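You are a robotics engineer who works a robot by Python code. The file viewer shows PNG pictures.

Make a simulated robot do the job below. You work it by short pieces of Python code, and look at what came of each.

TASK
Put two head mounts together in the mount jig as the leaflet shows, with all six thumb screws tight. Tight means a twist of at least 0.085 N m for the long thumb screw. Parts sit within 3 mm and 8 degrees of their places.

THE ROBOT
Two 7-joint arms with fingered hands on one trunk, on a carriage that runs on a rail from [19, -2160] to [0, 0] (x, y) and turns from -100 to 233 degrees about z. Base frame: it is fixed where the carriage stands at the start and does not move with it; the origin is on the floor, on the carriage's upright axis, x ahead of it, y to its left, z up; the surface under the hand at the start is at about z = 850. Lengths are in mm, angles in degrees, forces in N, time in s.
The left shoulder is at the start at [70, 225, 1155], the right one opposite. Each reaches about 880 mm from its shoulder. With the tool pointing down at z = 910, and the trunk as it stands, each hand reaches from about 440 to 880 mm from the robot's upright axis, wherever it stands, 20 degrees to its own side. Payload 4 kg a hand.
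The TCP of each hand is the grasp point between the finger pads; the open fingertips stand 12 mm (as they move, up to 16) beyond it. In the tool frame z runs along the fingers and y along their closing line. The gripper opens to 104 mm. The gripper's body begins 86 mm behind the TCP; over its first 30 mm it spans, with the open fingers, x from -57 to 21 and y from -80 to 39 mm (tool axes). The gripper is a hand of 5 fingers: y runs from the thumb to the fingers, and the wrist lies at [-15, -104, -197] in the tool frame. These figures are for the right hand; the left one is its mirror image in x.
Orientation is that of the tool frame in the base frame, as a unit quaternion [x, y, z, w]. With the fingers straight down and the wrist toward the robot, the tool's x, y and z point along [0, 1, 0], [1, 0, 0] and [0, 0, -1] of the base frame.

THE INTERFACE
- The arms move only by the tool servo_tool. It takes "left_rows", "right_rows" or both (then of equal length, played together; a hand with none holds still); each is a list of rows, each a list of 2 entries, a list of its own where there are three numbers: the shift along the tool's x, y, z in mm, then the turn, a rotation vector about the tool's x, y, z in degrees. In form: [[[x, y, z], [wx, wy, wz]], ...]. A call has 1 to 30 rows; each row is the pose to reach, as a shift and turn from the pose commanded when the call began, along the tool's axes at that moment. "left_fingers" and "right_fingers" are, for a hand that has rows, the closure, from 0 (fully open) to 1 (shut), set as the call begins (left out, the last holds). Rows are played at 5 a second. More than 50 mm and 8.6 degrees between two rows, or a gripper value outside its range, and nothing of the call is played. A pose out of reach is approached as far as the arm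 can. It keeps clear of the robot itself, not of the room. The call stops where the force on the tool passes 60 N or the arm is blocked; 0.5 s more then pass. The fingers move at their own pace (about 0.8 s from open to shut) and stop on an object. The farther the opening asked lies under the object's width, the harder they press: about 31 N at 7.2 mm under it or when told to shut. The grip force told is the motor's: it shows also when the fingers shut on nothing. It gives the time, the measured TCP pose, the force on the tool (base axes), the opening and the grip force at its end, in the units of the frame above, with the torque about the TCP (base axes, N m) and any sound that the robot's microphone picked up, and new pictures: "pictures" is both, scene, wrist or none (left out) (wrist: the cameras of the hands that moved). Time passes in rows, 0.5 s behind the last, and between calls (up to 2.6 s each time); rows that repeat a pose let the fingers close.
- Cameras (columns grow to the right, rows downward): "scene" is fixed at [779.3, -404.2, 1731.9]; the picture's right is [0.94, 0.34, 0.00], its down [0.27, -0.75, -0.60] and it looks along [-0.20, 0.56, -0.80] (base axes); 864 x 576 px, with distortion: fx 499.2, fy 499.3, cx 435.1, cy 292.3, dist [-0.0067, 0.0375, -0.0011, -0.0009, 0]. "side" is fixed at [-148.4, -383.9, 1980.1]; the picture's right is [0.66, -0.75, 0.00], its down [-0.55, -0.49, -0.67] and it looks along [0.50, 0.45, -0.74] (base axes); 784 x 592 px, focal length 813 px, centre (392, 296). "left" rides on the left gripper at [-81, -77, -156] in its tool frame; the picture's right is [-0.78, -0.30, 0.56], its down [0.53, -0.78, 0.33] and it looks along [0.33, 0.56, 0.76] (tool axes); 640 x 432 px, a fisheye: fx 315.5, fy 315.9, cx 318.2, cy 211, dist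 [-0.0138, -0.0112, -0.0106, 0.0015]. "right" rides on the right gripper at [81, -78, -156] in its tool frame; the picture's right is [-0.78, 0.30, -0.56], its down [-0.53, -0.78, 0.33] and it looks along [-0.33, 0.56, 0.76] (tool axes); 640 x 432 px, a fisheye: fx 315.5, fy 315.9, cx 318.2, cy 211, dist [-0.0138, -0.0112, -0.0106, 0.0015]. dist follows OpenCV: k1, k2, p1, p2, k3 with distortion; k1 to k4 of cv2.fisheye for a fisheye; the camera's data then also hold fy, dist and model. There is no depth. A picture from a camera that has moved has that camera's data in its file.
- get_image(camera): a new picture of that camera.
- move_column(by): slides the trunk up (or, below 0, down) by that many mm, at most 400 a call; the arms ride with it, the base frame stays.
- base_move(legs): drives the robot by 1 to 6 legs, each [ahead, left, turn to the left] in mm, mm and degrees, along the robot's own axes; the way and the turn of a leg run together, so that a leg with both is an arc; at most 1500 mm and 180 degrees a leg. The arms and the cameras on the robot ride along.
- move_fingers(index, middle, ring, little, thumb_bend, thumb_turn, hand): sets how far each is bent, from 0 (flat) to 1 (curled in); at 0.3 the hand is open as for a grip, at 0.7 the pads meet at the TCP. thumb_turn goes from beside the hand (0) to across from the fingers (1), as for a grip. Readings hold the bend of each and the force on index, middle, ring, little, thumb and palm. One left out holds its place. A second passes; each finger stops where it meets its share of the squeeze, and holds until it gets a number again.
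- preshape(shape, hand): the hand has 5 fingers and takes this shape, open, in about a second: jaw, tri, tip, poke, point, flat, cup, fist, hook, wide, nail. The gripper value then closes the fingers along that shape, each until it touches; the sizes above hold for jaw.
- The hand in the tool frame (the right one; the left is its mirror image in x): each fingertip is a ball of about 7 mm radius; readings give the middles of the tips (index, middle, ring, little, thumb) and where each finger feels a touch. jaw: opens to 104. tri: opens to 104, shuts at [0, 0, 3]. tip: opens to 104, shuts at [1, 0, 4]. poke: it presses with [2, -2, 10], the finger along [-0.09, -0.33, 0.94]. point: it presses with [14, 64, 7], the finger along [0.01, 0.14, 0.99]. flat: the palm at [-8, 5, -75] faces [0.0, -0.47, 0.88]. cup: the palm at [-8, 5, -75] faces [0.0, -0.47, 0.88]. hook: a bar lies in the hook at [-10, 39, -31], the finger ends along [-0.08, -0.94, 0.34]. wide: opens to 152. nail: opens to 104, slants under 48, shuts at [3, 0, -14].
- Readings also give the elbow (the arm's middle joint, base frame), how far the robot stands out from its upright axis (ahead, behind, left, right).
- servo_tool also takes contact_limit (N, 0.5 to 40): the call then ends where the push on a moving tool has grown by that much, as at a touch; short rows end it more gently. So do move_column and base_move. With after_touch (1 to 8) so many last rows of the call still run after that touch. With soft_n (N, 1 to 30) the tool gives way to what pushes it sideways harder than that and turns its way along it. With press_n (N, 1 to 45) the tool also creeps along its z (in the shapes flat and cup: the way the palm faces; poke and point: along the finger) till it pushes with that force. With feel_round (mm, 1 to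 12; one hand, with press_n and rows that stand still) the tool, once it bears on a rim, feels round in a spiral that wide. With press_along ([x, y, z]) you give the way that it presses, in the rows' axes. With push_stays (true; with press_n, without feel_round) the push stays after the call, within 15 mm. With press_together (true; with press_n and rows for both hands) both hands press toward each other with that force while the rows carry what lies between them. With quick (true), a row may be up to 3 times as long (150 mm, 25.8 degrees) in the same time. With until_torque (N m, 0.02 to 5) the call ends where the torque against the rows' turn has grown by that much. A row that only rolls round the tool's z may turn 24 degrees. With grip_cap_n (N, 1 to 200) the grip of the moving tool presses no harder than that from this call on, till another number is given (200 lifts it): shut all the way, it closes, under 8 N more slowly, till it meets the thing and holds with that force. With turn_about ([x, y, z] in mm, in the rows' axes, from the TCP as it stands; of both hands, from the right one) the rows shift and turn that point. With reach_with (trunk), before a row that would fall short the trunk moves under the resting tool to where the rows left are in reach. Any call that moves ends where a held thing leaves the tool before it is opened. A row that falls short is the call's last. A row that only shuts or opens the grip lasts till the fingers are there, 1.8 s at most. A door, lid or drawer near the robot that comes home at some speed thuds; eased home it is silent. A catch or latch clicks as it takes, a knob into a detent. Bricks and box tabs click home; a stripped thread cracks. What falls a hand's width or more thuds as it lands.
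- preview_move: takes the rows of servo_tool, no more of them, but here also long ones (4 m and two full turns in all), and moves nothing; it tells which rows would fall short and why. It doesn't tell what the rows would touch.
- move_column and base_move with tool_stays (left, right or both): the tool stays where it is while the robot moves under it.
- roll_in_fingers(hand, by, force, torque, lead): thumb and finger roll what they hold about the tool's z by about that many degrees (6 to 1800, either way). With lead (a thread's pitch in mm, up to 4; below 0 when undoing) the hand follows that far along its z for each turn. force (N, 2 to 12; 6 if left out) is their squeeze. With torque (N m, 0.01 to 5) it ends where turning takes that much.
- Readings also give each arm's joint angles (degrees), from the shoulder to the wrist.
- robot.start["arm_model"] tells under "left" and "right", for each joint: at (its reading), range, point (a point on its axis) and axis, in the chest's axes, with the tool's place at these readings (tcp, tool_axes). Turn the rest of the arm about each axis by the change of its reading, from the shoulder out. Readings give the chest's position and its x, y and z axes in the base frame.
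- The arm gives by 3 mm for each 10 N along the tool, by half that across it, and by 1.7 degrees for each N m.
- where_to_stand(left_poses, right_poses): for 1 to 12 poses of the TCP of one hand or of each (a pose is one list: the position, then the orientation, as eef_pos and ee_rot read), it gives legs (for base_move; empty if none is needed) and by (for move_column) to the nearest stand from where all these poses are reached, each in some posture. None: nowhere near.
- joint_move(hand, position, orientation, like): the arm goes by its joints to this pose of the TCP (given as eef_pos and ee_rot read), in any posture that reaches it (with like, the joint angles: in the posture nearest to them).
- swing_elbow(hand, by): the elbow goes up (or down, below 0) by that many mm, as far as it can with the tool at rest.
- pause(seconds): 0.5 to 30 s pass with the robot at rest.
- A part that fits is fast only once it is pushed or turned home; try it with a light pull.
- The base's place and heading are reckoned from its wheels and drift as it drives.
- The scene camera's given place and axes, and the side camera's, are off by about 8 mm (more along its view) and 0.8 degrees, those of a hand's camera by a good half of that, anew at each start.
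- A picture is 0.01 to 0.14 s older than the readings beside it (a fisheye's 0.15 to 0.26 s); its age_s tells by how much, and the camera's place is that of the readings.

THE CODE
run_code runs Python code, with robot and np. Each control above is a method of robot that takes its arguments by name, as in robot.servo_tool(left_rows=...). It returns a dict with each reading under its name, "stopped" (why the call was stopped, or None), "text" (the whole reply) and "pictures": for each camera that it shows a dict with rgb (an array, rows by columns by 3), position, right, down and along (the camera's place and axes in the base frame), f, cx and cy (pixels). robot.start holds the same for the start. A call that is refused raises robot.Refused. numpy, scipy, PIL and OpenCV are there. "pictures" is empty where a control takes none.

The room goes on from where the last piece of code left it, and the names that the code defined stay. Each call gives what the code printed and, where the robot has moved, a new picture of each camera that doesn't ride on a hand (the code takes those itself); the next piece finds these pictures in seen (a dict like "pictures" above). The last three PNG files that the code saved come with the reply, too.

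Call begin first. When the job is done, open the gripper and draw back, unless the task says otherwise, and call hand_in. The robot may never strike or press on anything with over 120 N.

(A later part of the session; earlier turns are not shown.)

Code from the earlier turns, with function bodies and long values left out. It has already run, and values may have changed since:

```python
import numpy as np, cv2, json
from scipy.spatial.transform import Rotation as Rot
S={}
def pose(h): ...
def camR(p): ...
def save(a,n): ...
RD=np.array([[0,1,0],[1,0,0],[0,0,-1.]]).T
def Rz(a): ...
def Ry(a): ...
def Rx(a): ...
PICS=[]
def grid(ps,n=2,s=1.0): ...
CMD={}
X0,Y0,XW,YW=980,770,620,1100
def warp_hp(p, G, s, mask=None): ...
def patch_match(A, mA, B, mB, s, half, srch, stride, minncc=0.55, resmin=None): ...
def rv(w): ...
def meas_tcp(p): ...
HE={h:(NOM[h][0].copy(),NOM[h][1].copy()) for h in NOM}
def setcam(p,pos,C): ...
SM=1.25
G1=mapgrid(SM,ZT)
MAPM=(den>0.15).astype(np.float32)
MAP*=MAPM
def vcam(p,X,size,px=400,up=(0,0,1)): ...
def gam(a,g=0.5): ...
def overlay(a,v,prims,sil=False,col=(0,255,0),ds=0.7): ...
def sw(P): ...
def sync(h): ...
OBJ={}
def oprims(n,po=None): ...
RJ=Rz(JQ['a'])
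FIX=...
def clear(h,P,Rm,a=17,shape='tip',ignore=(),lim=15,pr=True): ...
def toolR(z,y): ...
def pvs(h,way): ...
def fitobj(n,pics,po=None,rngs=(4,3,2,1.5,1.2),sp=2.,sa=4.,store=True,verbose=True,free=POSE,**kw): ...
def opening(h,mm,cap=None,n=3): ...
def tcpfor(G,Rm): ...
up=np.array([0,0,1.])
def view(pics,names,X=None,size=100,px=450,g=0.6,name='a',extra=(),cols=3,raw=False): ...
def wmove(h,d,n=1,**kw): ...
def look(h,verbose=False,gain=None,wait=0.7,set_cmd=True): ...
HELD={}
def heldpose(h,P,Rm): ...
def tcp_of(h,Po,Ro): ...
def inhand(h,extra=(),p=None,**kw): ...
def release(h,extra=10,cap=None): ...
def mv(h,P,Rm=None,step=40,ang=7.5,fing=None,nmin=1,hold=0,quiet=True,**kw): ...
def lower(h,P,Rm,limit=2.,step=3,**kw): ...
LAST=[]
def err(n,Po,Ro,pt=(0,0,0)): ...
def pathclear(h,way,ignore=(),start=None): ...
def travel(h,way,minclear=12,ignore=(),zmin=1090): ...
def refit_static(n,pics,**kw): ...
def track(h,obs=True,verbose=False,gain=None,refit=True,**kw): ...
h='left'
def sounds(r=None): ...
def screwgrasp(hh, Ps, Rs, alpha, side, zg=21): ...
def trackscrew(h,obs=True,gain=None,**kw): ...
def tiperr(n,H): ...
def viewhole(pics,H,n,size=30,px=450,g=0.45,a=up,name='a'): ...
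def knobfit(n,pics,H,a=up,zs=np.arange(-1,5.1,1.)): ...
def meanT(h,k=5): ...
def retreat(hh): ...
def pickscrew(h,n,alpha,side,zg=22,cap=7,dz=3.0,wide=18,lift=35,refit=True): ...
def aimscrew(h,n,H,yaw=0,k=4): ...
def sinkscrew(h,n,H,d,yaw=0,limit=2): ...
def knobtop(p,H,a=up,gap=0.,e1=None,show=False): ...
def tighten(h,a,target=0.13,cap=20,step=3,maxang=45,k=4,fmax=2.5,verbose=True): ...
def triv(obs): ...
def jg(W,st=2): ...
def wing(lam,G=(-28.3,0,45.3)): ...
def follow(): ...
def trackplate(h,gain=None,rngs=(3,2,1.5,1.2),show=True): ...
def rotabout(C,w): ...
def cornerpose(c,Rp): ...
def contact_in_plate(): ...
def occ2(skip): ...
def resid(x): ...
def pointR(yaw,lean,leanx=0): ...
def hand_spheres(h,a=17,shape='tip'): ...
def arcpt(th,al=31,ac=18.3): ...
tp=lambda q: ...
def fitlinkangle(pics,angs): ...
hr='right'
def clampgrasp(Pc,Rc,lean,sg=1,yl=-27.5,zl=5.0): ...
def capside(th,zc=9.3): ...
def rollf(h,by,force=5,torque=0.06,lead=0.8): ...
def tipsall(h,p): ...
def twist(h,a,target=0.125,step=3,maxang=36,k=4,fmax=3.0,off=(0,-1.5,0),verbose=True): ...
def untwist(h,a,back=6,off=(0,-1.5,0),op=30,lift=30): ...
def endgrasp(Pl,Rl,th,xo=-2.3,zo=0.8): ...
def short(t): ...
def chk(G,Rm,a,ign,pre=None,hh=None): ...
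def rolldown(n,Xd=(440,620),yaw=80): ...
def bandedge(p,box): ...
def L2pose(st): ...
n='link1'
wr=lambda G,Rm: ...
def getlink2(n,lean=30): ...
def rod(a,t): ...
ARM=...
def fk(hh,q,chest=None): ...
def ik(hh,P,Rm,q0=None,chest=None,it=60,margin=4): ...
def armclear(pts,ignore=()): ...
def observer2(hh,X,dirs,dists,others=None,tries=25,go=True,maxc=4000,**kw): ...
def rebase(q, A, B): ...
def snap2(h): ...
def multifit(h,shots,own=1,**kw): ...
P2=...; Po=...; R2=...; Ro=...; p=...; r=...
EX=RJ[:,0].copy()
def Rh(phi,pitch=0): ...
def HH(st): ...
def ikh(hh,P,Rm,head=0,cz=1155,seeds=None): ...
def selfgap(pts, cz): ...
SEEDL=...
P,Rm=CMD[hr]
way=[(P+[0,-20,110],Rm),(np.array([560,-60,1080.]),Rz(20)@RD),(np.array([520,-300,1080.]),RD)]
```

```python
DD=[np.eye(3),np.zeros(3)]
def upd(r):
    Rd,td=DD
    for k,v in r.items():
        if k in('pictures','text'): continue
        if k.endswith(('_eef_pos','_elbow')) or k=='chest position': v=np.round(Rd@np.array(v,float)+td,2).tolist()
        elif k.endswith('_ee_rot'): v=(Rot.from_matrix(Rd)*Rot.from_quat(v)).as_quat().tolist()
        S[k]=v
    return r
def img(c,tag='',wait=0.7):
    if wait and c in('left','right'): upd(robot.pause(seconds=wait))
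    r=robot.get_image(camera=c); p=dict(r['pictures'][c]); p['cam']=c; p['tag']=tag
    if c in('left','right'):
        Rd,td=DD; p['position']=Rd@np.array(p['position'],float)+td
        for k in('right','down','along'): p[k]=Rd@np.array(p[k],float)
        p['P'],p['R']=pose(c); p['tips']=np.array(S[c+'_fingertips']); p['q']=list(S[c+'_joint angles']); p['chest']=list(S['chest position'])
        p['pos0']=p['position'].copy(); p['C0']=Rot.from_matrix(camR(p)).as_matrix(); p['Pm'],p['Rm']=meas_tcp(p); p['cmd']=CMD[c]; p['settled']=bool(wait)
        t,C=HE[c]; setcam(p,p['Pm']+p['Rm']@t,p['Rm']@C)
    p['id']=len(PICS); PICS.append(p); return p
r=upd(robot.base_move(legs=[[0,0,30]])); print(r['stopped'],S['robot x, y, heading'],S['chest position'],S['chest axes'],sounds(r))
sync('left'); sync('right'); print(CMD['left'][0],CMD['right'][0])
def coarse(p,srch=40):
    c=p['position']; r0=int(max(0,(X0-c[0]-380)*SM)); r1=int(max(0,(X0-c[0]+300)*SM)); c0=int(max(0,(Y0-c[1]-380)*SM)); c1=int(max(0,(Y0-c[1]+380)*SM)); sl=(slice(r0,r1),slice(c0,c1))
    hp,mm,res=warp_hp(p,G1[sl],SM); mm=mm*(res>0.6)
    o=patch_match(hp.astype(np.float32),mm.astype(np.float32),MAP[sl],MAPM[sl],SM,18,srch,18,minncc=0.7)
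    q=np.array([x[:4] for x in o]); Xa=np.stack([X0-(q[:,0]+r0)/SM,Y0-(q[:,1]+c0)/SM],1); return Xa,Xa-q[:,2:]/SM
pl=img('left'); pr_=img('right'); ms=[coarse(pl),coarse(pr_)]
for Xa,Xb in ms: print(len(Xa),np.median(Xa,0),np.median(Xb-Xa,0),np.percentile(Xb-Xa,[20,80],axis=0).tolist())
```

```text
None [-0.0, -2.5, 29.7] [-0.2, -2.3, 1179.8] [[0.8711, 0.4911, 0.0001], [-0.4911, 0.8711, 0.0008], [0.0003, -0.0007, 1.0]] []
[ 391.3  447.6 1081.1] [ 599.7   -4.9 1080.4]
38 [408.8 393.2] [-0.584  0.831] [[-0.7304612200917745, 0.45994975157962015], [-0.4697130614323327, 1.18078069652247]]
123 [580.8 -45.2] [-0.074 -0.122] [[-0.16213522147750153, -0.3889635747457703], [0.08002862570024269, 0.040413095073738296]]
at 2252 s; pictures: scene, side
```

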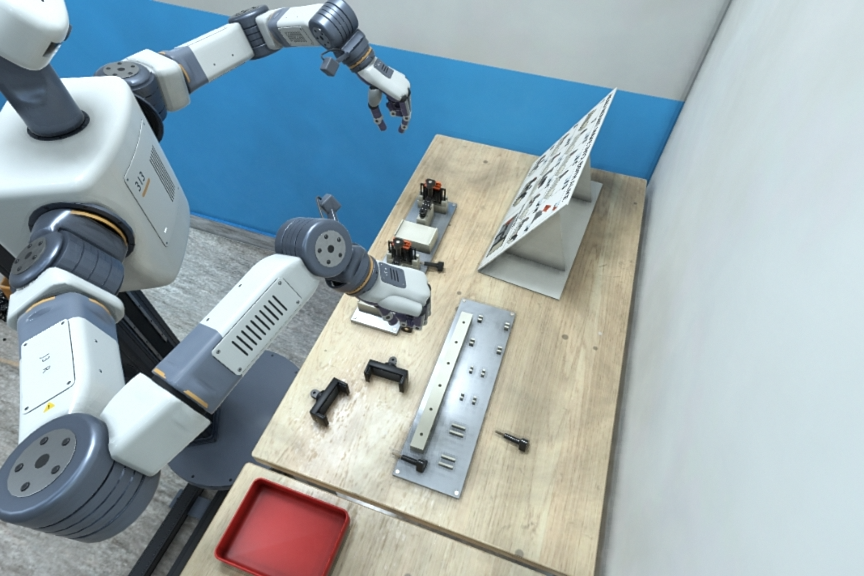

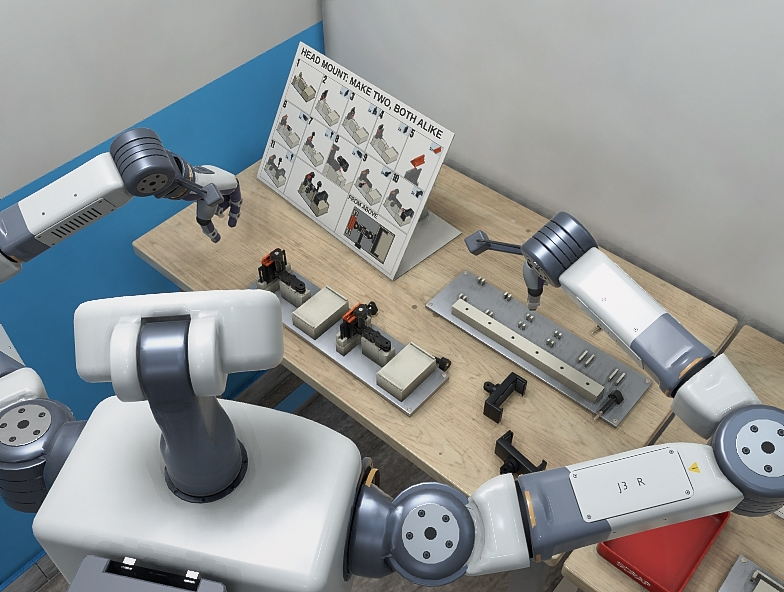

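```python
def fk(hh,q,chest=None,head=None):
    A=ARM[hh]; 
    if head is None: ca=S['chest axes']; head=np.degrees(np.arctan2(ca[0][1],ca[0][0]))
    Rm=Rz(head); t=np.array(S['chest position'] if chest is None else chest,float); pts=[];axs=[]
    for i in range(7):
        pts.append(Rm@A['pt'][i]+t); axs.append(Rm@A['ax'][i]); Q=rod(A['ax'][i],np.radians(q[i]-A['at'][i])); t=t+Rm@(A['pt'][i]-Q@A['pt'][i]); Rm=Rm@Q
    return Rm@A['tcp']+t,Rm@A['R'],np.array(pts),np.array(axs)
def ik(hh,P,Rm,q0=None,chest=None,it=60,margin=4,head=None):
    A=ARM[hh]; q=np.array(S[hh+'_joint angles'] if q0 is None else q0,float); lo,hi=A['lo']+margin,A['hi']-margin; q=np.clip(q,lo,hi)
    for i in range(it):
        p,R_,pts,axs=fk(hh,q,chest,head); e=np.r_[P-p,200*Rot.from_matrix(Rm@R_.T).as_rotvec()]; ne=np.linalg.norm(e)
        if ne<0.5: break
        Jm=np.vstack([np.cross(axs,p-pts).T,200*axs.T]); w=np.ones(7)
        for k in range(3):
            Jw=Jm*w; dq=w*(Jw.T@np.linalg.solve(Jw@Jw.T+(100+ne*2)*np.eye(6),e*min(1,120/ne))); bad=((q<=lo)&(dq<0))|((q>=hi)&(dq>0))
            if not bad.any(): break
            w[bad]=0
        q=np.clip(q+np.degrees(dq),lo,hi)
    return q,ne,pts
print([np.round(fk(hh,S[hh+'_joint angles'])[0]-pose(hh)[0],1) for hh in('left','right')])
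def yawof(Rm): return np.degrees(np.arctan2(Rm[1,1],Rm[0,1]))
def reach(hh,P,Rm,**kw):
    q,ne,pts=ik(hh,P,Rm,chest=[0,0,1155],**kw); return ne<1.5,q,pts
for nn in ('screw0','screw1','screw4','screw5'):
    Ps,Rs=OBJ[nn]; a=Rs[:,2]; print(nn,np.round(Ps),np.round(a,2),'az %.0f'%np.degrees(np.arctan2(a[1],a[0])))
    for hh in('left','right'):
        for side in (1,-1):
            o=[]
            for al in (50,70,90,110):
                G,Rm=screwgrasp(hh,Ps,Rs,al,side,22); P=tcpfor(G+[0,0,3],Rm); ok,q,pts=reach(hh,P,Rm)
                if ok: o.append((al,[x for x in clear(hh,P,Rm,16,pr=False,ignore=[nn],lim=5) if not(x[1]=='table' and x[2].endswith('tip'))][:2]))
            if o: print('   ',hh,side,'yaw %.0f'%yawof(Rm),o)
```

```text
[array([-0.9,  1.9, -0.5]), array([ 0.6, -0. , -0.2])]
screw0 [525. 280. 869.] [ 0.92  0.32 -0.22] az 19
    left 1 yaw -71 [(90, [(0.8, 'jig', 'thumb')]), (110, [(-7.2, 'jig', 'thumb')])]
    left -1 yaw 109 [(110, [(-5.0, 'jig', 'middle'), (-3.7, 'screw2', 'palm')])]
    right -1 yaw -71 [(110, [(-9.8, 'screw2', 'palm'), (-8.3, 'jig', 'ring')])]
screw1 [547. 149. 854.] [ 0.09 -0.99  0.15] az -85
    left -1 yaw 5 [(50, [(-10.7, 'jig', 'thumb')]), (70, [(-14.7, 'jig', 'thumb')]), (90, [(-15.2, 'jig', 'thumb')]), (110, [(-16.0, 'screw2', 'wrist'), (-15.8, 'jig', 'thumb')])]
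    right 1 yaw 5 [(50, [(-10.7, 'jig', 'thumb')]), (70, [(-14.7, 'jig', 'thumb')]), (90, [(-15.2, 'jig', 'thumb')]), (110, [(-17.4, 'jig', 'thumb'), (-12.0, 'capA', 'cam')])]
screw4 [ 643. -143.  862.] [ 0.99 -0.08  0.15] az -4
    right 1 yaw 86 [(110, [(-8.2, 'rack', 'index')])]
    right -1 yaw -94 [(50, [(-9.6, 'rack', 'thumb')]), (70, [(-9.8, 'rack', 'thumb')]), (90, [(-10.0, 'rack', 'thumb')]), (110, [(-10.2, 'rack', 'thumb')])]
screw5 [800. -41. 854.] [ 0.98 -0.16  0.15] az -10
    right -1 yaw -100 [(110, [])]
at 2252 s; pictures: none, as the robot has not moved
```

```python
SEEDR=[list(S['right_joint angles']),[86,-3,-96,36,-50,110,-80],[90,60,-90,90,-60,60,-30],[60,70,-60,60,-20,40,40],[90,70,-120,60,0,60,0]]
print([np.round(np.r_[V.min(0),V.max(0)]).tolist() for V in FIX['rack']][:4])
for nn in ('screw4','screw5'):
    Ps,Rs=OBJ[nn]
    for side in (1,-1):
        for al in (90,110,125,140):
          for zg in ((22,) if nn=='screw5' else (22,10,3)):
            G,Rm=screwgrasp(hr,Ps,Rs,al,side,zg); P=tcpfor(G+[0,0,3],Rm); oks=[reach(hr,P,Rm,q0=q0) for q0 in SEEDR]; oks=[o for o in oks if o[0]]
            if oks: print(nn,side,al,zg,np.round(oks[0][1]),[x for x in clear(hr,P,Rm,14,pr=False,ignore=[nn],lim=5) if not(x[1]=='table' and x[2].endswith('tip'))][:2])
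travel(hr,[(np.array([700,-150,1000.]),Rz(30)@RD)]); opening(hr,50); p1=look(hr,gain=1,verbose=True)
travel(hr,[(np.array([720,-170,980.]),Rz(5)@RD)]); p2=look(hr,gain=1,verbose=True)
for nn in('screw4','screw5'): fitobj(nn,[p1,p2],sp=1,sa=2,free=['x','y','rz'])
save(grid([p1['rgb'],p2['rgb'],overlay(gam(vcam(p1,OBJ['screw4'][0],120,432)['rgb'],0.7),vcam(p1,OBJ['screw4'][0],120,432),oprims('screw4')+FIX['rack'][:2],ds=1.0)],2),'a')
```

```text
[[634.0, -174.0, 850.0, 752.0, 224.0, 858.0], [647.0, -125.0, 858.0, 674.0, 175.0, 878.0], [683.0, 173.0, 858.0, 693.0, 187.0, 869.0], [683.0, 113.0, 858.0, 693.0, 127.0, 869.0]]
screw4 1 90 22 [  90.   84. -105.   93.  -62.   47.  116.] [(-6.1, 'rack', 'index')]
screw4 1 90 10 [  90.   85. -104.   96.  -63.   46.  117.] [(-7.5, 'rack', 'index')]
screw4 1 90 3 [  89.   86. -104.   97.  -64.   45.  118.] [(-6.4, 'rack', 'index')]
screw4 1 110 22 [ -28.  119.  -14.  108. -139.   -8. -163.] [(-7.4, 'rack', 'index')]
screw4 1 110 10 [ -26.  117.  -15.  110. -141.   -5. -162.] [(-9.0, 'rack', 'index')]
screw4 1 110 3 [ -24.  116.  -16.  112. -140.   -4. -165.] [(-4.9, 'rack', 'index')]
screw4 1 125 22 [   1.   98.  -32.  115. -160.   10. -168.] [(-9.5, 'rack', 'index')]
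screw4 1 125 10 [  7.  98. -39. 117.  14. -11.  18.] [(-7.2, 'rack', 'index')]
screw4 1 125 3 [ 13.  98. -45. 119.  12. -12.  18.] [(-3.9, 'rack', 'index')]
screw4 1 140 22 [  79.   94. -113.  119.  -27.  -20.   40.] [(-12.2, 'rack', 'index')]
screw4 1 140 10 [  81.   95. -115.  121.  -28.  -21.   40.] [(-7.3, 'rack', 'index'), (4.3, 'table', 'cam')]
screw4 1 140 3 [  81.   95. -117.  122.  -28.  -22.   40.] [(-3.3, 'rack', 'index'), (3.2, 'table', 'cam')]
screw4 -1 90 22 [  92.   58. -108.   94. -110.  106.  -18.] [(-8.0, 'rack', 'thumb')]
screw4 -1 90 10 [  91.   59. -108.   96. -110.  107.  -16.] [(-8.9, 'rack', 'thumb')]
screw4 -1 90 3 [  91.   59. -108.   98. -110.  107.  -14.] [(-7.4, 'rack', 'thumb')]
screw4 -1 110 22 [  87.   61. -107.  106. -127.  107.    1.] [(-8.2, 'rack', 'thumb')]
screw4 -1 110 10 [  87.   61. -108.  108. -126.  107.    3.] [(-9.1, 'rack', 'thumb')]
screw4 -1 110 3 [  87.   61. -108.  110. -126.  108.    4.] [(-4.9, 'rack', 'thumb')]
screw4 -1 125 22 [  84.   60. -110.  111. -140.  109.   15.] [(-8.3, 'rack', 'thumb')]
screw4 -1 125 10 [  87.   60. -114.  113. -138.  109.   18.] [(-9.3, 'rack', 'thumb')]
screw4 -1 125 3 [  88.   59. -117.  115. -137.  109.   20.] [(-4.4, 'rack', 'thumbtip')]
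screw4 -1 140 22 [  87.   56. -123.  113. -148.  111.   32.] [(-9.8, 'rack', 'thumb'), (-1.7, 'table', 'little')]
screw4 -1 140 10 [  90.   54. -128.  114. -146.  111.   36.] [(-9.0, 'rack', 'thumb'), (-3.5, 'table', 'little')]
screw4 -1 140 3 [  91.   53. -130.  115. -144.  111.   39.] [(-4.6, 'table', 'little'), (-4.4, 'rack', 'thumbtip')]
screw5 1 90 22 [  89.   48. -112.   45.  -39.   51.  104.] []
screw5 1 110 22 [ 101.   55. -130.   70.  -51.   20.  110.] []
screw5 1 125 22 [ 104.   57. -137.   81. -144.    7. -164.] []
screw5 1 140 22 [  76.   65. -101.   87.    1.  -20.   23.] [(-9.3, 'rack', 'cam'), (-1.3, 'table', 'cam')]
screw5 -1 110 22 [  82.   29. -101.   47. -126.   96.  -20.] []
screw5 -1 125 22 [  79.   32.  -99.   58. -140.   98.   -4.] [(0.2, 'rack', 'little')]
screw5 -1 140 22 [  77.   31. -105.   62. -148.   98.   11.] [(-12.0, 'rack', 'little'), (-9.6, 'table', 'little')]
  at [ 700. -150. 1000.] elbow [380.3, -431.4, 1189.9] clear (99,) arm (148, 'leaf2')
loc n 929 med 1.34 dx [-0.44  0.23  0.6   0.04 -0.03  0.05] sd [0.05 0.05 0.04 0.01 0.01 0.01]
  at [ 720. -170.  980.] elbow [389.2, -418.9, 1191.3] clear (99,) arm (158, 'leaf2')
loc n 1153 med 0.72 dx [ 0.5   0.22  0.62 -0.   -0.01  0.03] sd [0.02 0.04 0.04 0.01 0.01 0.01]
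  fit screw4 n 430 med 0.14 d [-0.02 -0.17  0.  ] da [0.  0.  0.1] sd [0.08 0.06 0.19]
  fit screw5 n 391 med 0.18 d [-0.    0.15  0.  ] da [0.  0.  0.1] sd [0.15 0.08 0.25]
at 2258 s; pictures: scene, side, a.png
```

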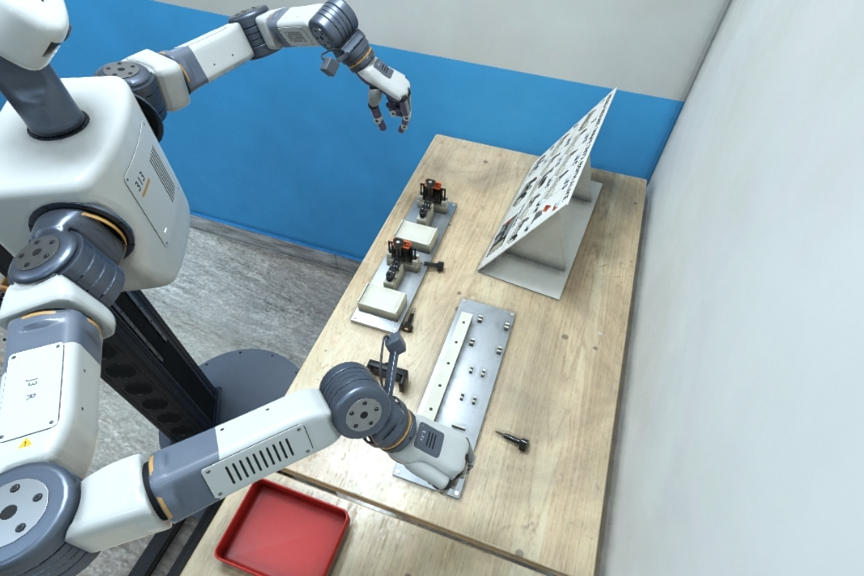

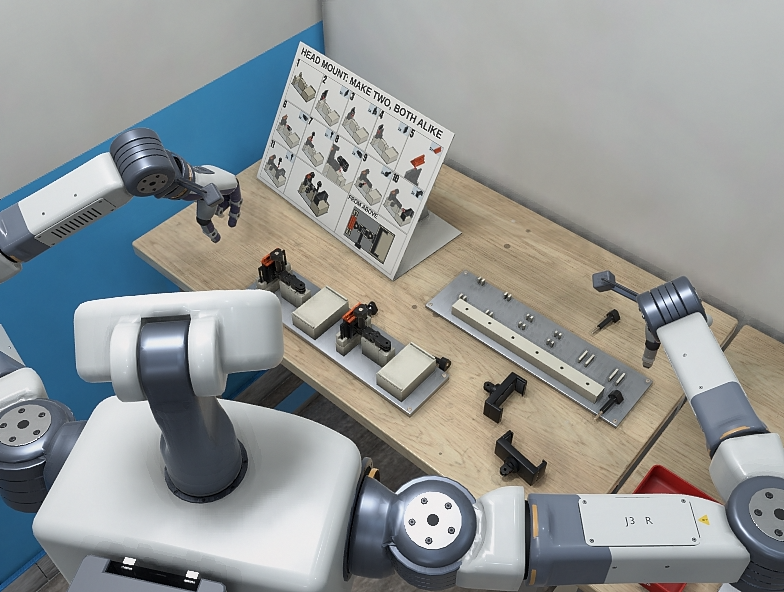

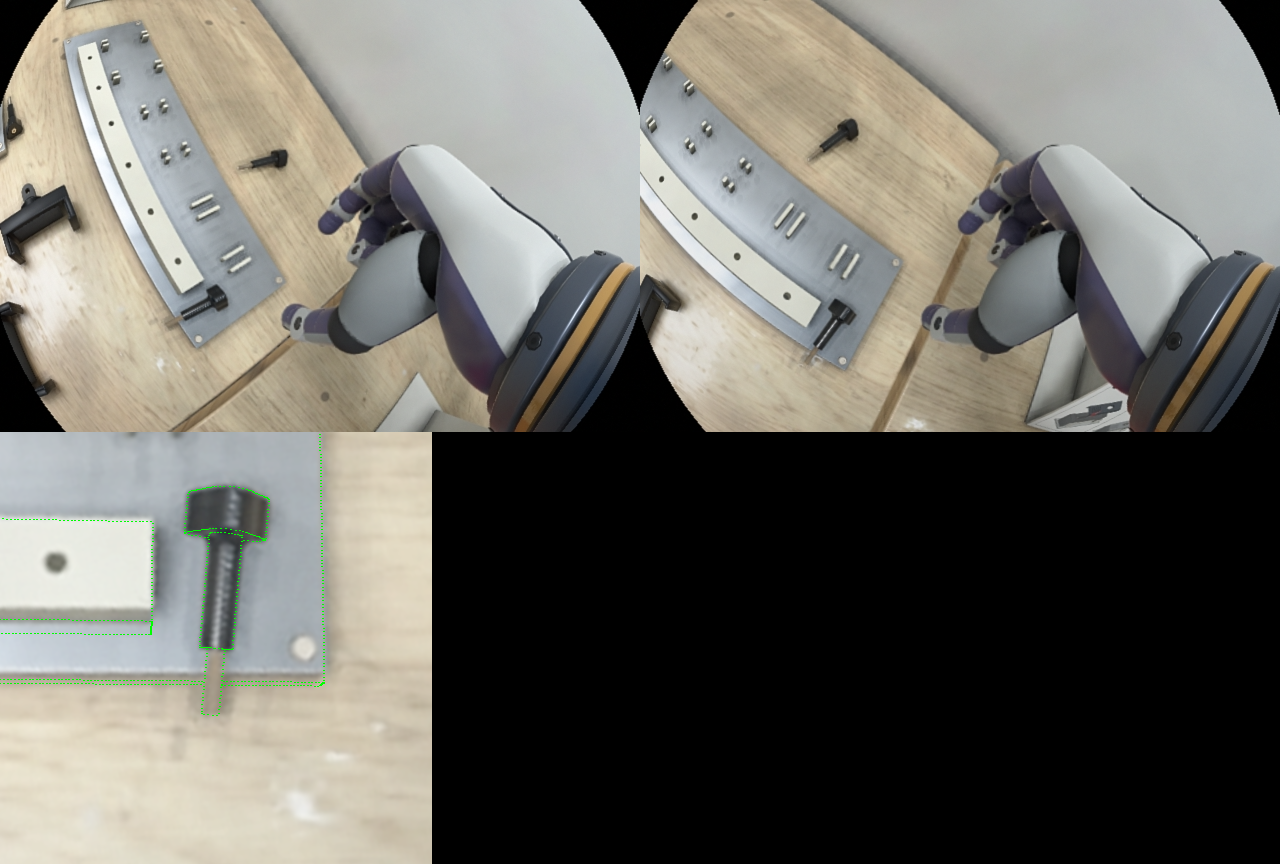

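```python
def hscrewR(): return RJ@np.array([[0,0,-1.],[0,1,0],[1,0,0]])   # screw z axis = -x, x axis up
def hpose(st,al,side,rho,gap=3.3,zg=22,hh='left'):
    Ps=HH(st)-EX*gap; G,Rm=screwgrasp(hh,Ps,hscrewR(),al,side,zg); Rm=rv(EX*rho)@Rm; return tcpfor(G,Rm),Rm
SEEDL=[[90,88,-90,116,70,-60,30],[40,80,-70,130,40,-60,-60],[83,53,-64,110,72,-80,34],[77,75,-85,89,53,-106,94]]
for side in (-1,1):
  for al in (45,60,90):
    for rho in (-60,-30,0,30,60):
        o=[]
        for st in (1,2):
            P,Rm=hpose(st,al,side,rho); oks=[x for x in [reach(h,P,Rm,q0=q0) for q0 in SEEDL] if x[0]]; c=clear(h,P,Rm,17,pr=False,lim=30)
            o.append((len(oks),c[0] if c else None))
        cam=P+Rm@HE[h][0]-HH(2)
        print(side,al,rho,o,'cam',np.round(cam))
```

```text
-1 45 -60 [(3, (1.9, 'jig', 'thumb')), (3, (0.5, 'plateA', 'little'))] cam [-198.   92.  -44.]
-1 45 -30 [(3, (0.3, 'jig', 'thumb')), (3, (-0.5, 'jig', 'thumb'))] cam [-198.  101.    9.]
-1 45 0 [(3, (5.2, 'plateB', 'thumb')), (3, (7.3, 'plateA', 'thumb'))] cam [-198.   83.   59.]
-1 45 30 [(3, (4.3, 'jig', 'index')), (3, (3.4, 'jig', 'index'))] cam [-198.   42.   94.]
-1 45 60 [(3, (-2.0, 'jig', 'middle')), (4, (-2.8, 'jig', 'middle'))] cam [-197.  -11.  103.]
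-1 60 -60 [(3, (-6.8, 'plateB', 'ring')), (3, (-6.2, 'plateA', 'ring'))] cam [-177.  129.  -23.]
-1 60 -30 [(3, (1.0, 'plateB', 'thumb')), (3, (1.6, 'jig', 'thumb'))] cam [-177.  123.   46.]
-1 60 0 [(3, (5.3, 'plateB', 'thumb')), (3, (5.5, 'plateA', 'thumb'))] cam [-177.   83.  102.]
-1 60 30 [(3, (6.4, 'jig', 'index')), (3, (6.4, 'jig', 'index'))] cam [-176.   21.  131.]
-1 60 60 [(3, (-4.1, 'jig', 'middle')), (3, (-4.1, 'jig', 'middle'))] cam [-176.  -47.  124.]
-1 90 -60 [(0, (-12.1, 'jig', 'thumb')), (3, (-42.6, 'link0', 'wrist'))] cam [-107.  183.    8.]
-1 90 -30 [(3, (-9.6, 'screw3', 'little')), (3, (-10.0, 'screw2', 'little'))] cam [-106.  154.   99.]
-1 90 0 [(3, (-0.7, 'plateB', 'thumb')), (3, (0.9, 'plateA', 'thumb'))] cam [-106.   84.  164.]
-1 90 30 [(3, (3.5, 'link1', 'ring')), (3, (3.4, 'link3', 'ring'))] cam [-105.   -9.  184.]
-1 90 60 [(3, (-4.2, 'jig', 'index')), (3, (-3.6, 'jig', 'index'))] cam [-104. -100.  155.]
1 45 -60 [(3, (1.4, 'jig', 'index')), (4, (0.7, 'jig', 'index'))] cam [-86. 106. 160.]
1 45 -30 [(4, (2.0, 'jig', 'index')), (4, (1.6, 'jig', 'index'))] cam [-85.  12. 191.]
1 45 0 [(4, (6.2, 'plateB', 'index')), (1, (6.4, 'plateA', 'index'))] cam [-84. -86. 172.]
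1 45 30 [(4, (5.3, 'jig', 'thumb')), (3, (4.4, 'jig', 'thumb'))] cam [ -83. -160.  107.]
1 45 60 [(4, (-1.5, 'jig', 'thumb')), (3, (-2.3, 'jig', 'thumb'))] cam [ -83. -192.   13.]
1 60 -60 [(3, (-1.4, 'jig', 'index')), (3, (-0.5, 'jig', 'index'))] cam [-39. 115. 164.]
1 60 -30 [(3, (1.1, 'jig', 'index')), (4, (1.2, 'plateA', 'index'))] cam [-38.  17. 200.]
1 60 0 [(3, (4.4, 'plateB', 'index')), (1, (4.2, 'plateA', 'index'))] cam [-37. -85. 182.]
1 60 30 [(4, (5.0, 'jig', 'thumb')), (2, (5.1, 'jig', 'thumb'))] cam [ -37. -165.  115.]
1 60 60 [(3, (-6.7, 'jig', 'thumb')), (3, (-6.6, 'jig', 'thumb'))] cam [ -36. -200.   17.]
1 90 -60 [(4, (-11.7, 'jig', 'index')), (3, (-11.1, 'jig', 'index'))] cam [ 54. 100. 155.]
1 90 -30 [(3, (-8.9, 'plateB', 'index')), (3, (-7.6, 'plateA', 'index'))] cam [ 54.   9. 184.]
1 90 0 [(4, (1.2, 'plateB', 'index')), (3, (2.5, 'capA', 'index'))] cam [ 55. -84. 164.]
1 90 30 [(4, (7.2, 'jig', 'thumb')), (0, (7.2, 'jig', 'thumb'))] cam [  56. -155.   99.]
1 90 60 [(3, (-26.7, 'jig', 'wrist')), (0, (-14.8, 'clampB', 'wrist'))] cam [  56. -184.    8.]
at 2258 s; pictures: none, as the robot has not moved
```

```python
def lying(x,y,az):
    a=Rz(az)@np.array([np.cos(np.radians(8.7)),0,np.sin(np.radians(8.7))]); u=up-a*(a@up); u/=np.linalg.norm(u); Rs=np.stack([u,np.cross(a,u),a],1)
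    return np.array([x,y,854.0+22*a[2]])-22*a,Rs
def feas(hh,Ps,Rs,al,side,zg=22,ign=('screw0','screw1','screw4','screw5'),seeds=None):
    G,Rm=screwgrasp(hh,Ps,Rs,al,side,zg); P=tcpfor(G+[0,0,3],Rm); seeds=seeds or (SEEDL[:2] if hh=='left' else SEEDR[:3])
    oks=[x for x in [reach(hh,P,Rm,q0=q0) for q0 in seeds] if x[0]]
    if not oks: return '-'
    c=[x for x in clear(hh,P,Rm,17,pr=False,ignore=list(ign),lim=20) if x[1]!='table']+[armclear(oks[0][2],ign)]; c=min(c)
    return 'ok' if c[0]>=15 else '%.0f%s'%(c[0],c[1][:4])
for xy in ((595,90),(595,160),(595,230),(595,300),(590,380),(430,40),(480,50)):
    print(xy,'L+1',[feas(h,*lying(*xy,az),50,1) for az in (60,90,120)],'R-1',[feas(hr,*lying(*xy,az),105,-1) for az in (60,90,120)],'| L-1',[feas(h,*lying(*xy,az),50,-1) for az in (-120,-90,-60)],'R+1',[feas(hr,*lying(*xy,az),100,1) for az in (-120,-90,-60)])
```

```text
(595, 90) L+1 ['-6rack', '-4scre', '10jig'] R-1 ['4clam', '6rack', '-1rack'] | L-1 ['11rack', '-', '-'] R+1 ['5rack', '2scre', '10rack']
(595, 160) L+1 ['-0rack', '-8capA', '-20scre'] R-1 ['9jig', '6rack', '-1rack'] | L-1 ['1jig', '4rack', '-'] R+1 ['5rack', '5rack', '2scre']
(595, 230) L+1 ['5rack', '-1plat', '-13scre'] R-1 ['-7scre', '6rack', '3rack'] | L-1 ['-5scre', '4rack', '5rack'] R+1 ['5rack', '-1plat', '0capA']
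(595, 300) L+1 ['-', '-6scre', '7jig'] R-1 ['-10scre', '-2scre', 'ok'] | L-1 ['-7capA', '-5scre', 'ok'] R+1 ['-', '1scre', '8jig']
(590, 380) L+1 ['-', '-8capB', '-21scre'] R-1 ['6jig', '3capA', 'ok'] | L-1 ['-2jig', '-7scre', 'ok'] R+1 ['-', '-', '2scre']
(430, 40) L+1 ['7jig', '-8jig', '4jig'] R-1 ['-', '-', '-'] | L-1 ['ok', 'ok', '-'] R+1 ['ok', 'ok', '-']
(480, 50) L+1 ['3scre', '-10jig', '-12jig'] R-1 ['7clam', '-1clam', '-6clam'] | L-1 ['6clam', '7clam', '-'] R+1 ['2scre', 'ok', '9jig']
at 2258 s; pictures: none, as the robot has not moved
```

```python
n='screw5'; G,Rm=screwgrasp(hr,*OBJ[n],108,1,20); Pg=tcpfor(G+[0,0,3],Rm); opening(hr,18)
way=[(np.array([740,-100,1000.]),Rz(45)@RD),(Pg+[0,0,110],Rm),(Pg+55*up,Rm)]
print(pvs(hr,way+[(Pg,Rm)]),clear(hr,Pg,Rm,17,pr=False,ignore=[n],lim=25))
travel(hr,way); print(S['right_joint angles'])
p=pickscrew(hr,n,108,1,zg=20); view([p],[n],size=100,px=450,raw=True,cols=2)
```

```text
(4 rows) right hand would fall short: row 1, 2, 3, 4 (row 1: joint 7 at its end (1 is at the shoulder); short by 12.0 mm and 7.0 degrees; another posture of the arm reaches the last pose; with reach_with the robot looks for a place from which the rows are in reach) [(2.3, 'table', 'indextip')]
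Traceback (most recent call last):
  File "code241", line 4, in <module>
    travel(hr,way); print(S['right_joint angles'])
    ~~~~~~^^^^^^^^
  File "code60", line 11, in travel
    if c[0]<minclear or t!='ok': raise RuntimeError('path: %s %s'%(c,t))
                                 ^^^^^^^^^^^^^^^^^^^^^^^^^^^^^^^^^^^^^^^
RuntimeError: path: (39.8, 'screw5', 'indextip', [818.0, -44.0, 918.0]) (3 rows) right hand would fall short: row 1, 2, 3 (row 1: joint 7 at its end (1 is at the shoulder); short by 12.0 mm and 7.0 degrees; another posture of the arm reaches the last pose; with reach_with the robot looks for a place from which the rows are in reach)
at 2260 s; pictures: scene, side
```

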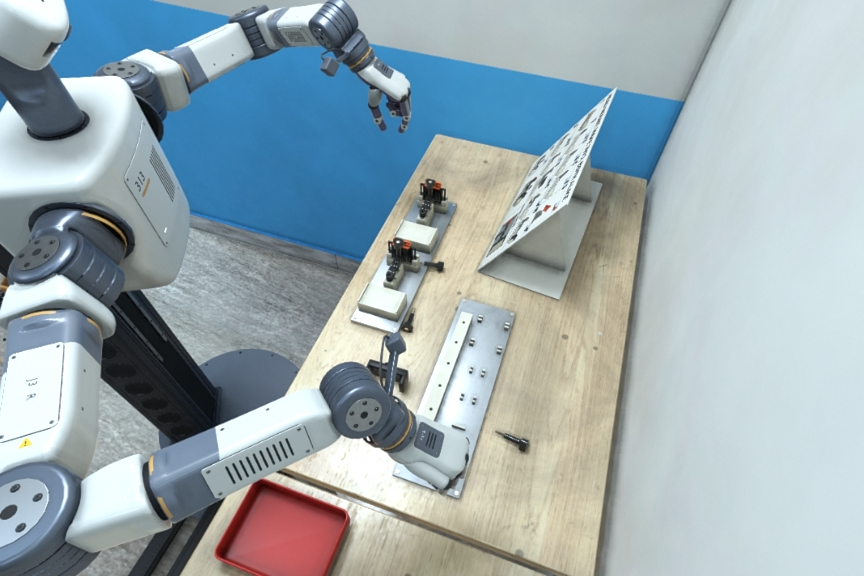

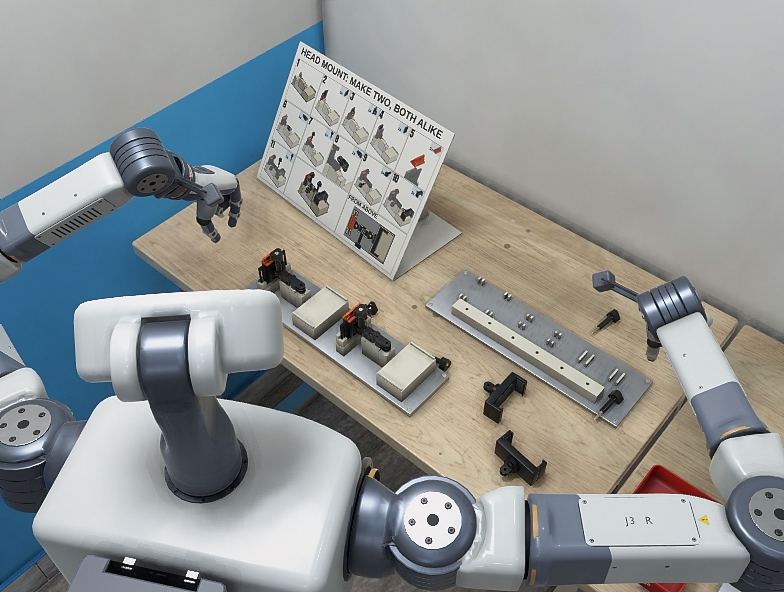

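```python
def jmove(hh,P,Rm,like):
    r=upd(robot.joint_move(hand=hh,position=(DD[0].T@(np.array(P,float)-DD[1])).tolist(),orientation=Rot.from_matrix(DD[0].T@Rm).as_quat().tolist(),like=[float(x) for x in like])); CMD[hh]=pose(hh); print('  jm',r['stopped'],S[hh+'_joint angles'],np.round(CMD[hh][0]),sounds(r)); return r
travel(hr,[(np.array([640,-170,1150.]),Rz(20)@RD)])
q=np.array(S['right_joint angles']); like=q.copy(); like[4]+=180; like[5]*=-1; like[6]+=180; print(q,like)
jmove(hr,[640,-170,1150.],Rz(30)@RD,like)
print(pvs(hr,way+[(Pg,Rm)]))
```

```text
at [ 640. -170. 1150.] elbow [367.7, -435.5, 1200.8] clear (99,) arm (247, 'clampB')
[ 114.8   86.5  -85.9  109.2  -98.5   85.4 -149.1] [114.8  86.5 -85.9 109.2  81.5 -85.4  30.9]
  jm None [100.2, 87.7, -70.4, 106.7, 87.5, -83.1, 18.5] [ 638. -170. 1150.] []
ok
at 2267 s; pictures: scene, side
```

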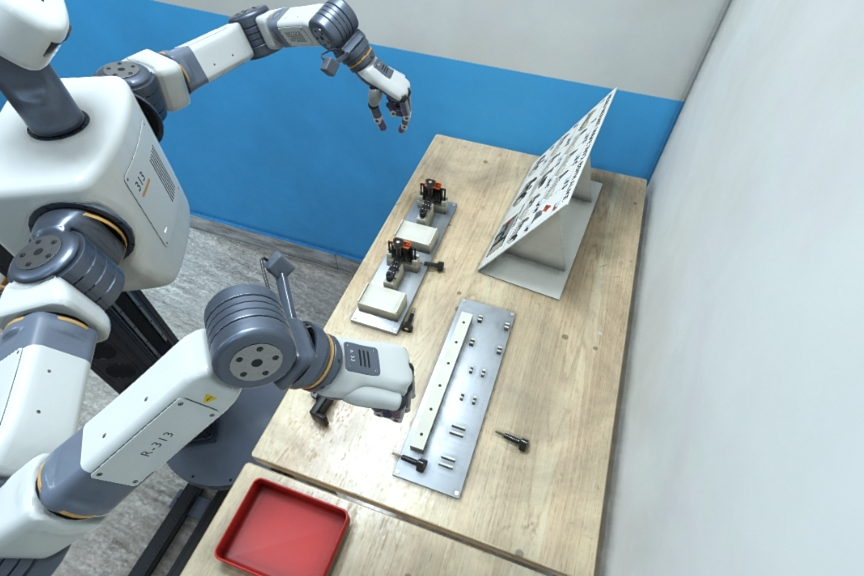

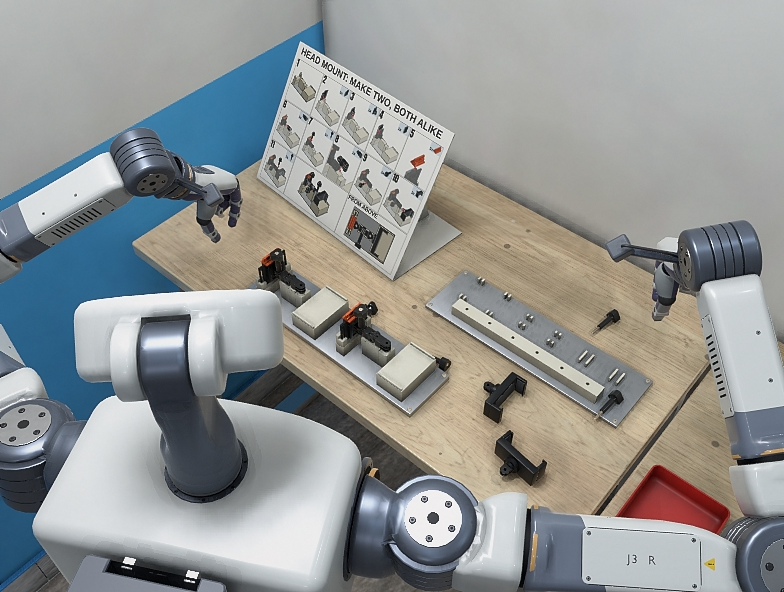

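```python
travel(hr,way); print(S['right_joint angles'])
p=pickscrew(hr,n,108,1,zg=20); view([p],[n],size=100,px=450,raw=True,cols=2)
```

```text
at [818. -44. 918.] elbow [468.9, -321.0, 1132.7] clear (39.8, 'screw5', 'indextip') arm (144, 'leaf2')
[73.0, 59.8, -78.0, 69.8, 94.2, -41.3, -56.2]
  fine 2 e [ 0.3  -0.06  0.01] ea [ 0.25 -0.12  0.3 ] nm 570
  fit screw5 n 359 med 0.21 d [0.33 0.1  0.  ] da [ 0.   0.  -0.3] sd [0.13 0.05 0.15]
  fine 2 e [-0.45  1.07 -0.16] ea [ 0.21 -0.03  0.03] nm 461
  fine 2 e [-0.53  0.25 -0.13] ea [-0.45  0.29  0.02] nm 427
  down e [-1.19  0.07 -0.58] [-0.2, -0.9, 2.3] [2.7, 0.0, 0.0, 0.1, 0.1, 0.0] [[2.9, 17.4, 12.2], None, None, None, None]
  grip open 1.2 force 7.7 ff [10.2, 0.0, 0.0, 0.0, 7.2, 0.0] F [-0.1, 0.9, 3.4] tips [1.5 8.7 5.3] [ -0.1 -10.4   3.5] None
  fit screw5 n 53 med 0.15 d [-0.01  0.7   0.19] da [ 0.3  0.  -0.9] sd [0.73 0.36 0.63 2.07 2.5  1.52]
  open 1.3 [4.2, 0.0, 0.0, 0.0, 4.1, 0.0] [[1.1, 3.2, 6.4], None, None, None, [0.8, -4.5, 6.1]]
at 2289 s; pictures: scene, side, a.png
```

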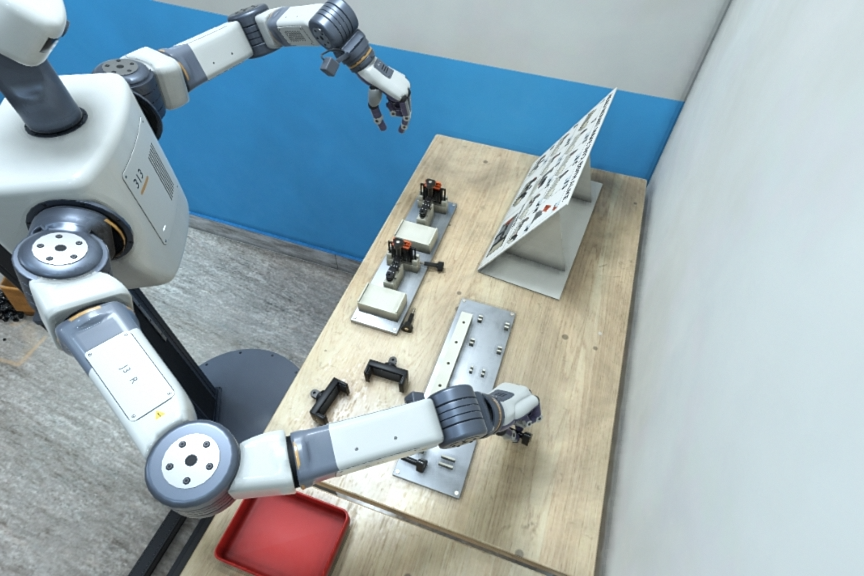

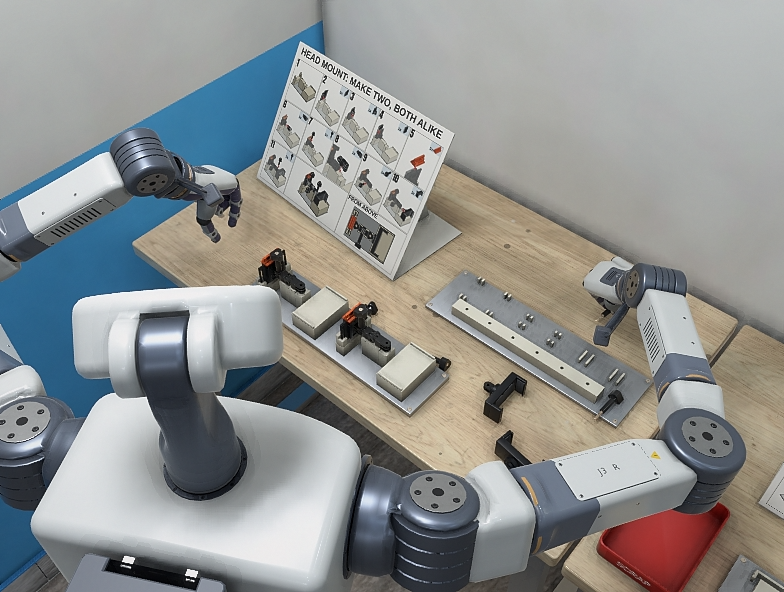

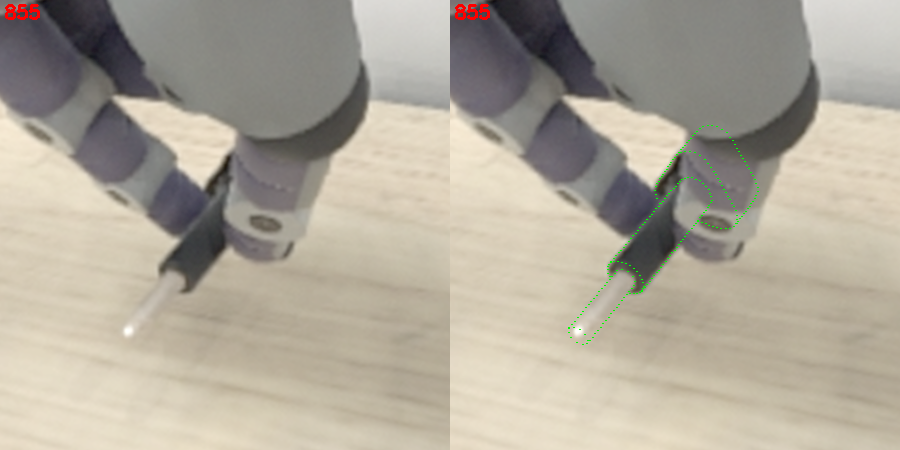

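```python
def laypose(hh,x,y,az):
    # keep the screw's roll and pitch as picked up, only yaw it
    nn=HELD[hh][0]; Ps,Rs=OBJ[nn]; a=Rs[:,2]; Rn=Rz(az-np.degrees(np.arctan2(a[1],a[0])))@Rs; a=Rn[:,2]
    return np.array([x,y,857.3])-22*a,Rn
for xy in ((430,20),(450,20),(440,35),(460,0)):
  for az in (-110,-95,-80):
    Po,Ro=laypose(hr,*xy,az); P2,R2=tcp_of(hr,Po,Ro); ok,q,pts=reach(hr,P2,R2); c=[x for x in clear(hr,P2,R2,17,pr=False,ignore=[n],lim=25) if x[1]!='table']
    print(xy,az,ok,np.round(q),c[:1],armclear(pts,[n]),'L',feas(h,Po,Ro,50,-1))
```

```text
(430, 20) -110 True [ 103.   22. -125.  121.   82. -102.  137.] [(21.4, 'jig', 'thumb')] (59, 'capA') L ok
(430, 20) -95 True [ 106.   21. -128.  127.   74.  -99.  130.] [] (82, 'capA') L -
(430, 20) -80 True [ 101.   26. -125.  133.   60. -103.  120.] [] (93, 'jig') L -
(450, 20) -110 True [ 104.   23. -126.  119.   81. -101.  133.] [(15.1, 'clampA', 'index')] (59, 'capA') L ok
(450, 20) -95 True [ 105.   24. -128.  125.   72.  -99.  126.] [(22.3, 'clampA', 'index')] (70, 'link3') L -
(450, 20) -80 True [  97.   31. -120.  131.   56. -105.  113.] [] (83, 'link3') L -
(440, 35) -110 True [ 103.   20. -125.  117.   83. -101.  134.] [(13.0, 'jig', 'thumb')] (47, 'capA') L ok
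(440, 35) -95 True [ 105.   20. -127.  124.   74.  -98.  128.] [(18.1, 'jig', 'thumb')] (71, 'capA') L ok
(440, 35) -80 True [ 100.   25. -123.  130.   60. -103.  117.] [(17.4, 'jig', 'index')] (91, 'jig') L -
(460, 0) -110 True [ 104.   27. -127.  121.   78. -101.  131.] [(5.4, 'clampA', 'index')] (70, 'link3') L 8clam
(460, 0) -95 True [ 104.   29. -128.  127.   68. -100.  124.] [(8.7, 'clampA', 'index')] (70, 'link3') L -
(460, 0) -80 True [  93.   38. -117.  133.   51. -108.  108.] [(14.7, 'clampA', 'index')] (79, 'link3') L -
at 2289 s; pictures: none, as the robot has not moved
```

```python
def layscrew(hh,Po,Ro,via=(),hi=960):
    nn=HELD[hh][0]; P2,R2=tcp_of(hh,Po,Ro)
    travel(hh,[(CMD[hh][0]*[1,1,0]+[0,0,hi],CMD[hh][1])]+list(via)+[(P2*[1,1,0]+[0,0,hi],R2),(P2+35*up,R2)]); p=inhand(hh,sp=1.,sa=3.); print(S[hh+'_finger forces'])
    P2,R2=tcp_of(hh,Po,Ro); mv(hh,P2+8*up,R2,step=10); look(hh,gain=1)
    p=lower(hh,P2-2*up,R2,1.3,step=1.2); OBJ[nn]=heldpose(hh,p['Pt'],p['Rt'])
    release(hh,12); wmove(hh,[0,0,12],3); wmove(hh,[0,0,40],2); p1=look(hh,gain=1); wmove(hh,[0,0,30],2); p2=look(hh,gain=1)
    Ps,Rs=OBJ[nn]; G=Ps+22*Rs[:,2]; Pl,Rl=lying(G[0],G[1],np.degrees(np.arctan2(Rs[1,2],Rs[0,2]))); OBJ[nn]=(Pl,Rl); fitobj(nn,[p1,p2],sp=2,sa=4,free=['x','y','rz']); view([p1,p2],[nn],size=100,px=420,raw=True,cols=4)
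Po,Ro=laypose(hr,432,22,-112)
layscrew(hr,Po,Ro,via=[(np.array([620,-40,960.]),Rz(-50)@CMD[hr][1])])
```

```text
at [434.  26. 898.] elbow [503.7, -105.4, 1242.0] clear (33.7, 'capA', 'cam') arm (72, 'capA')
  fit screw5 n 53 med 0.08 d [-0.07  0.42 -0.6 ] da [ 0.5 -0.  -1.4] sd [0.26 0.76 0.63 2.56 2.07 1.54]
[3.9, 0.0, 0.0, 0.0, 3.8, 0.0]
  [resync] err 3.1 mm 0.5 deg pos [433.7  26.6 864.5] F [0.3, -0.5, 0.6] T [0.0, 0.02, -0.01] stopped in row 9 (right hand): the force on the tool changed by as much as was asked; the commanded 
  lower: left [-0.29  0.46  2.78] F [0.4, 0.7, 1.6]
  fit screw5 n 376 med 0.14 d [ 0.3  -0.16  0.  ] da [0.  0.  1.1] sd [0.06 0.11 0.18]
at 2307 s; pictures: scene, side, a.png
```

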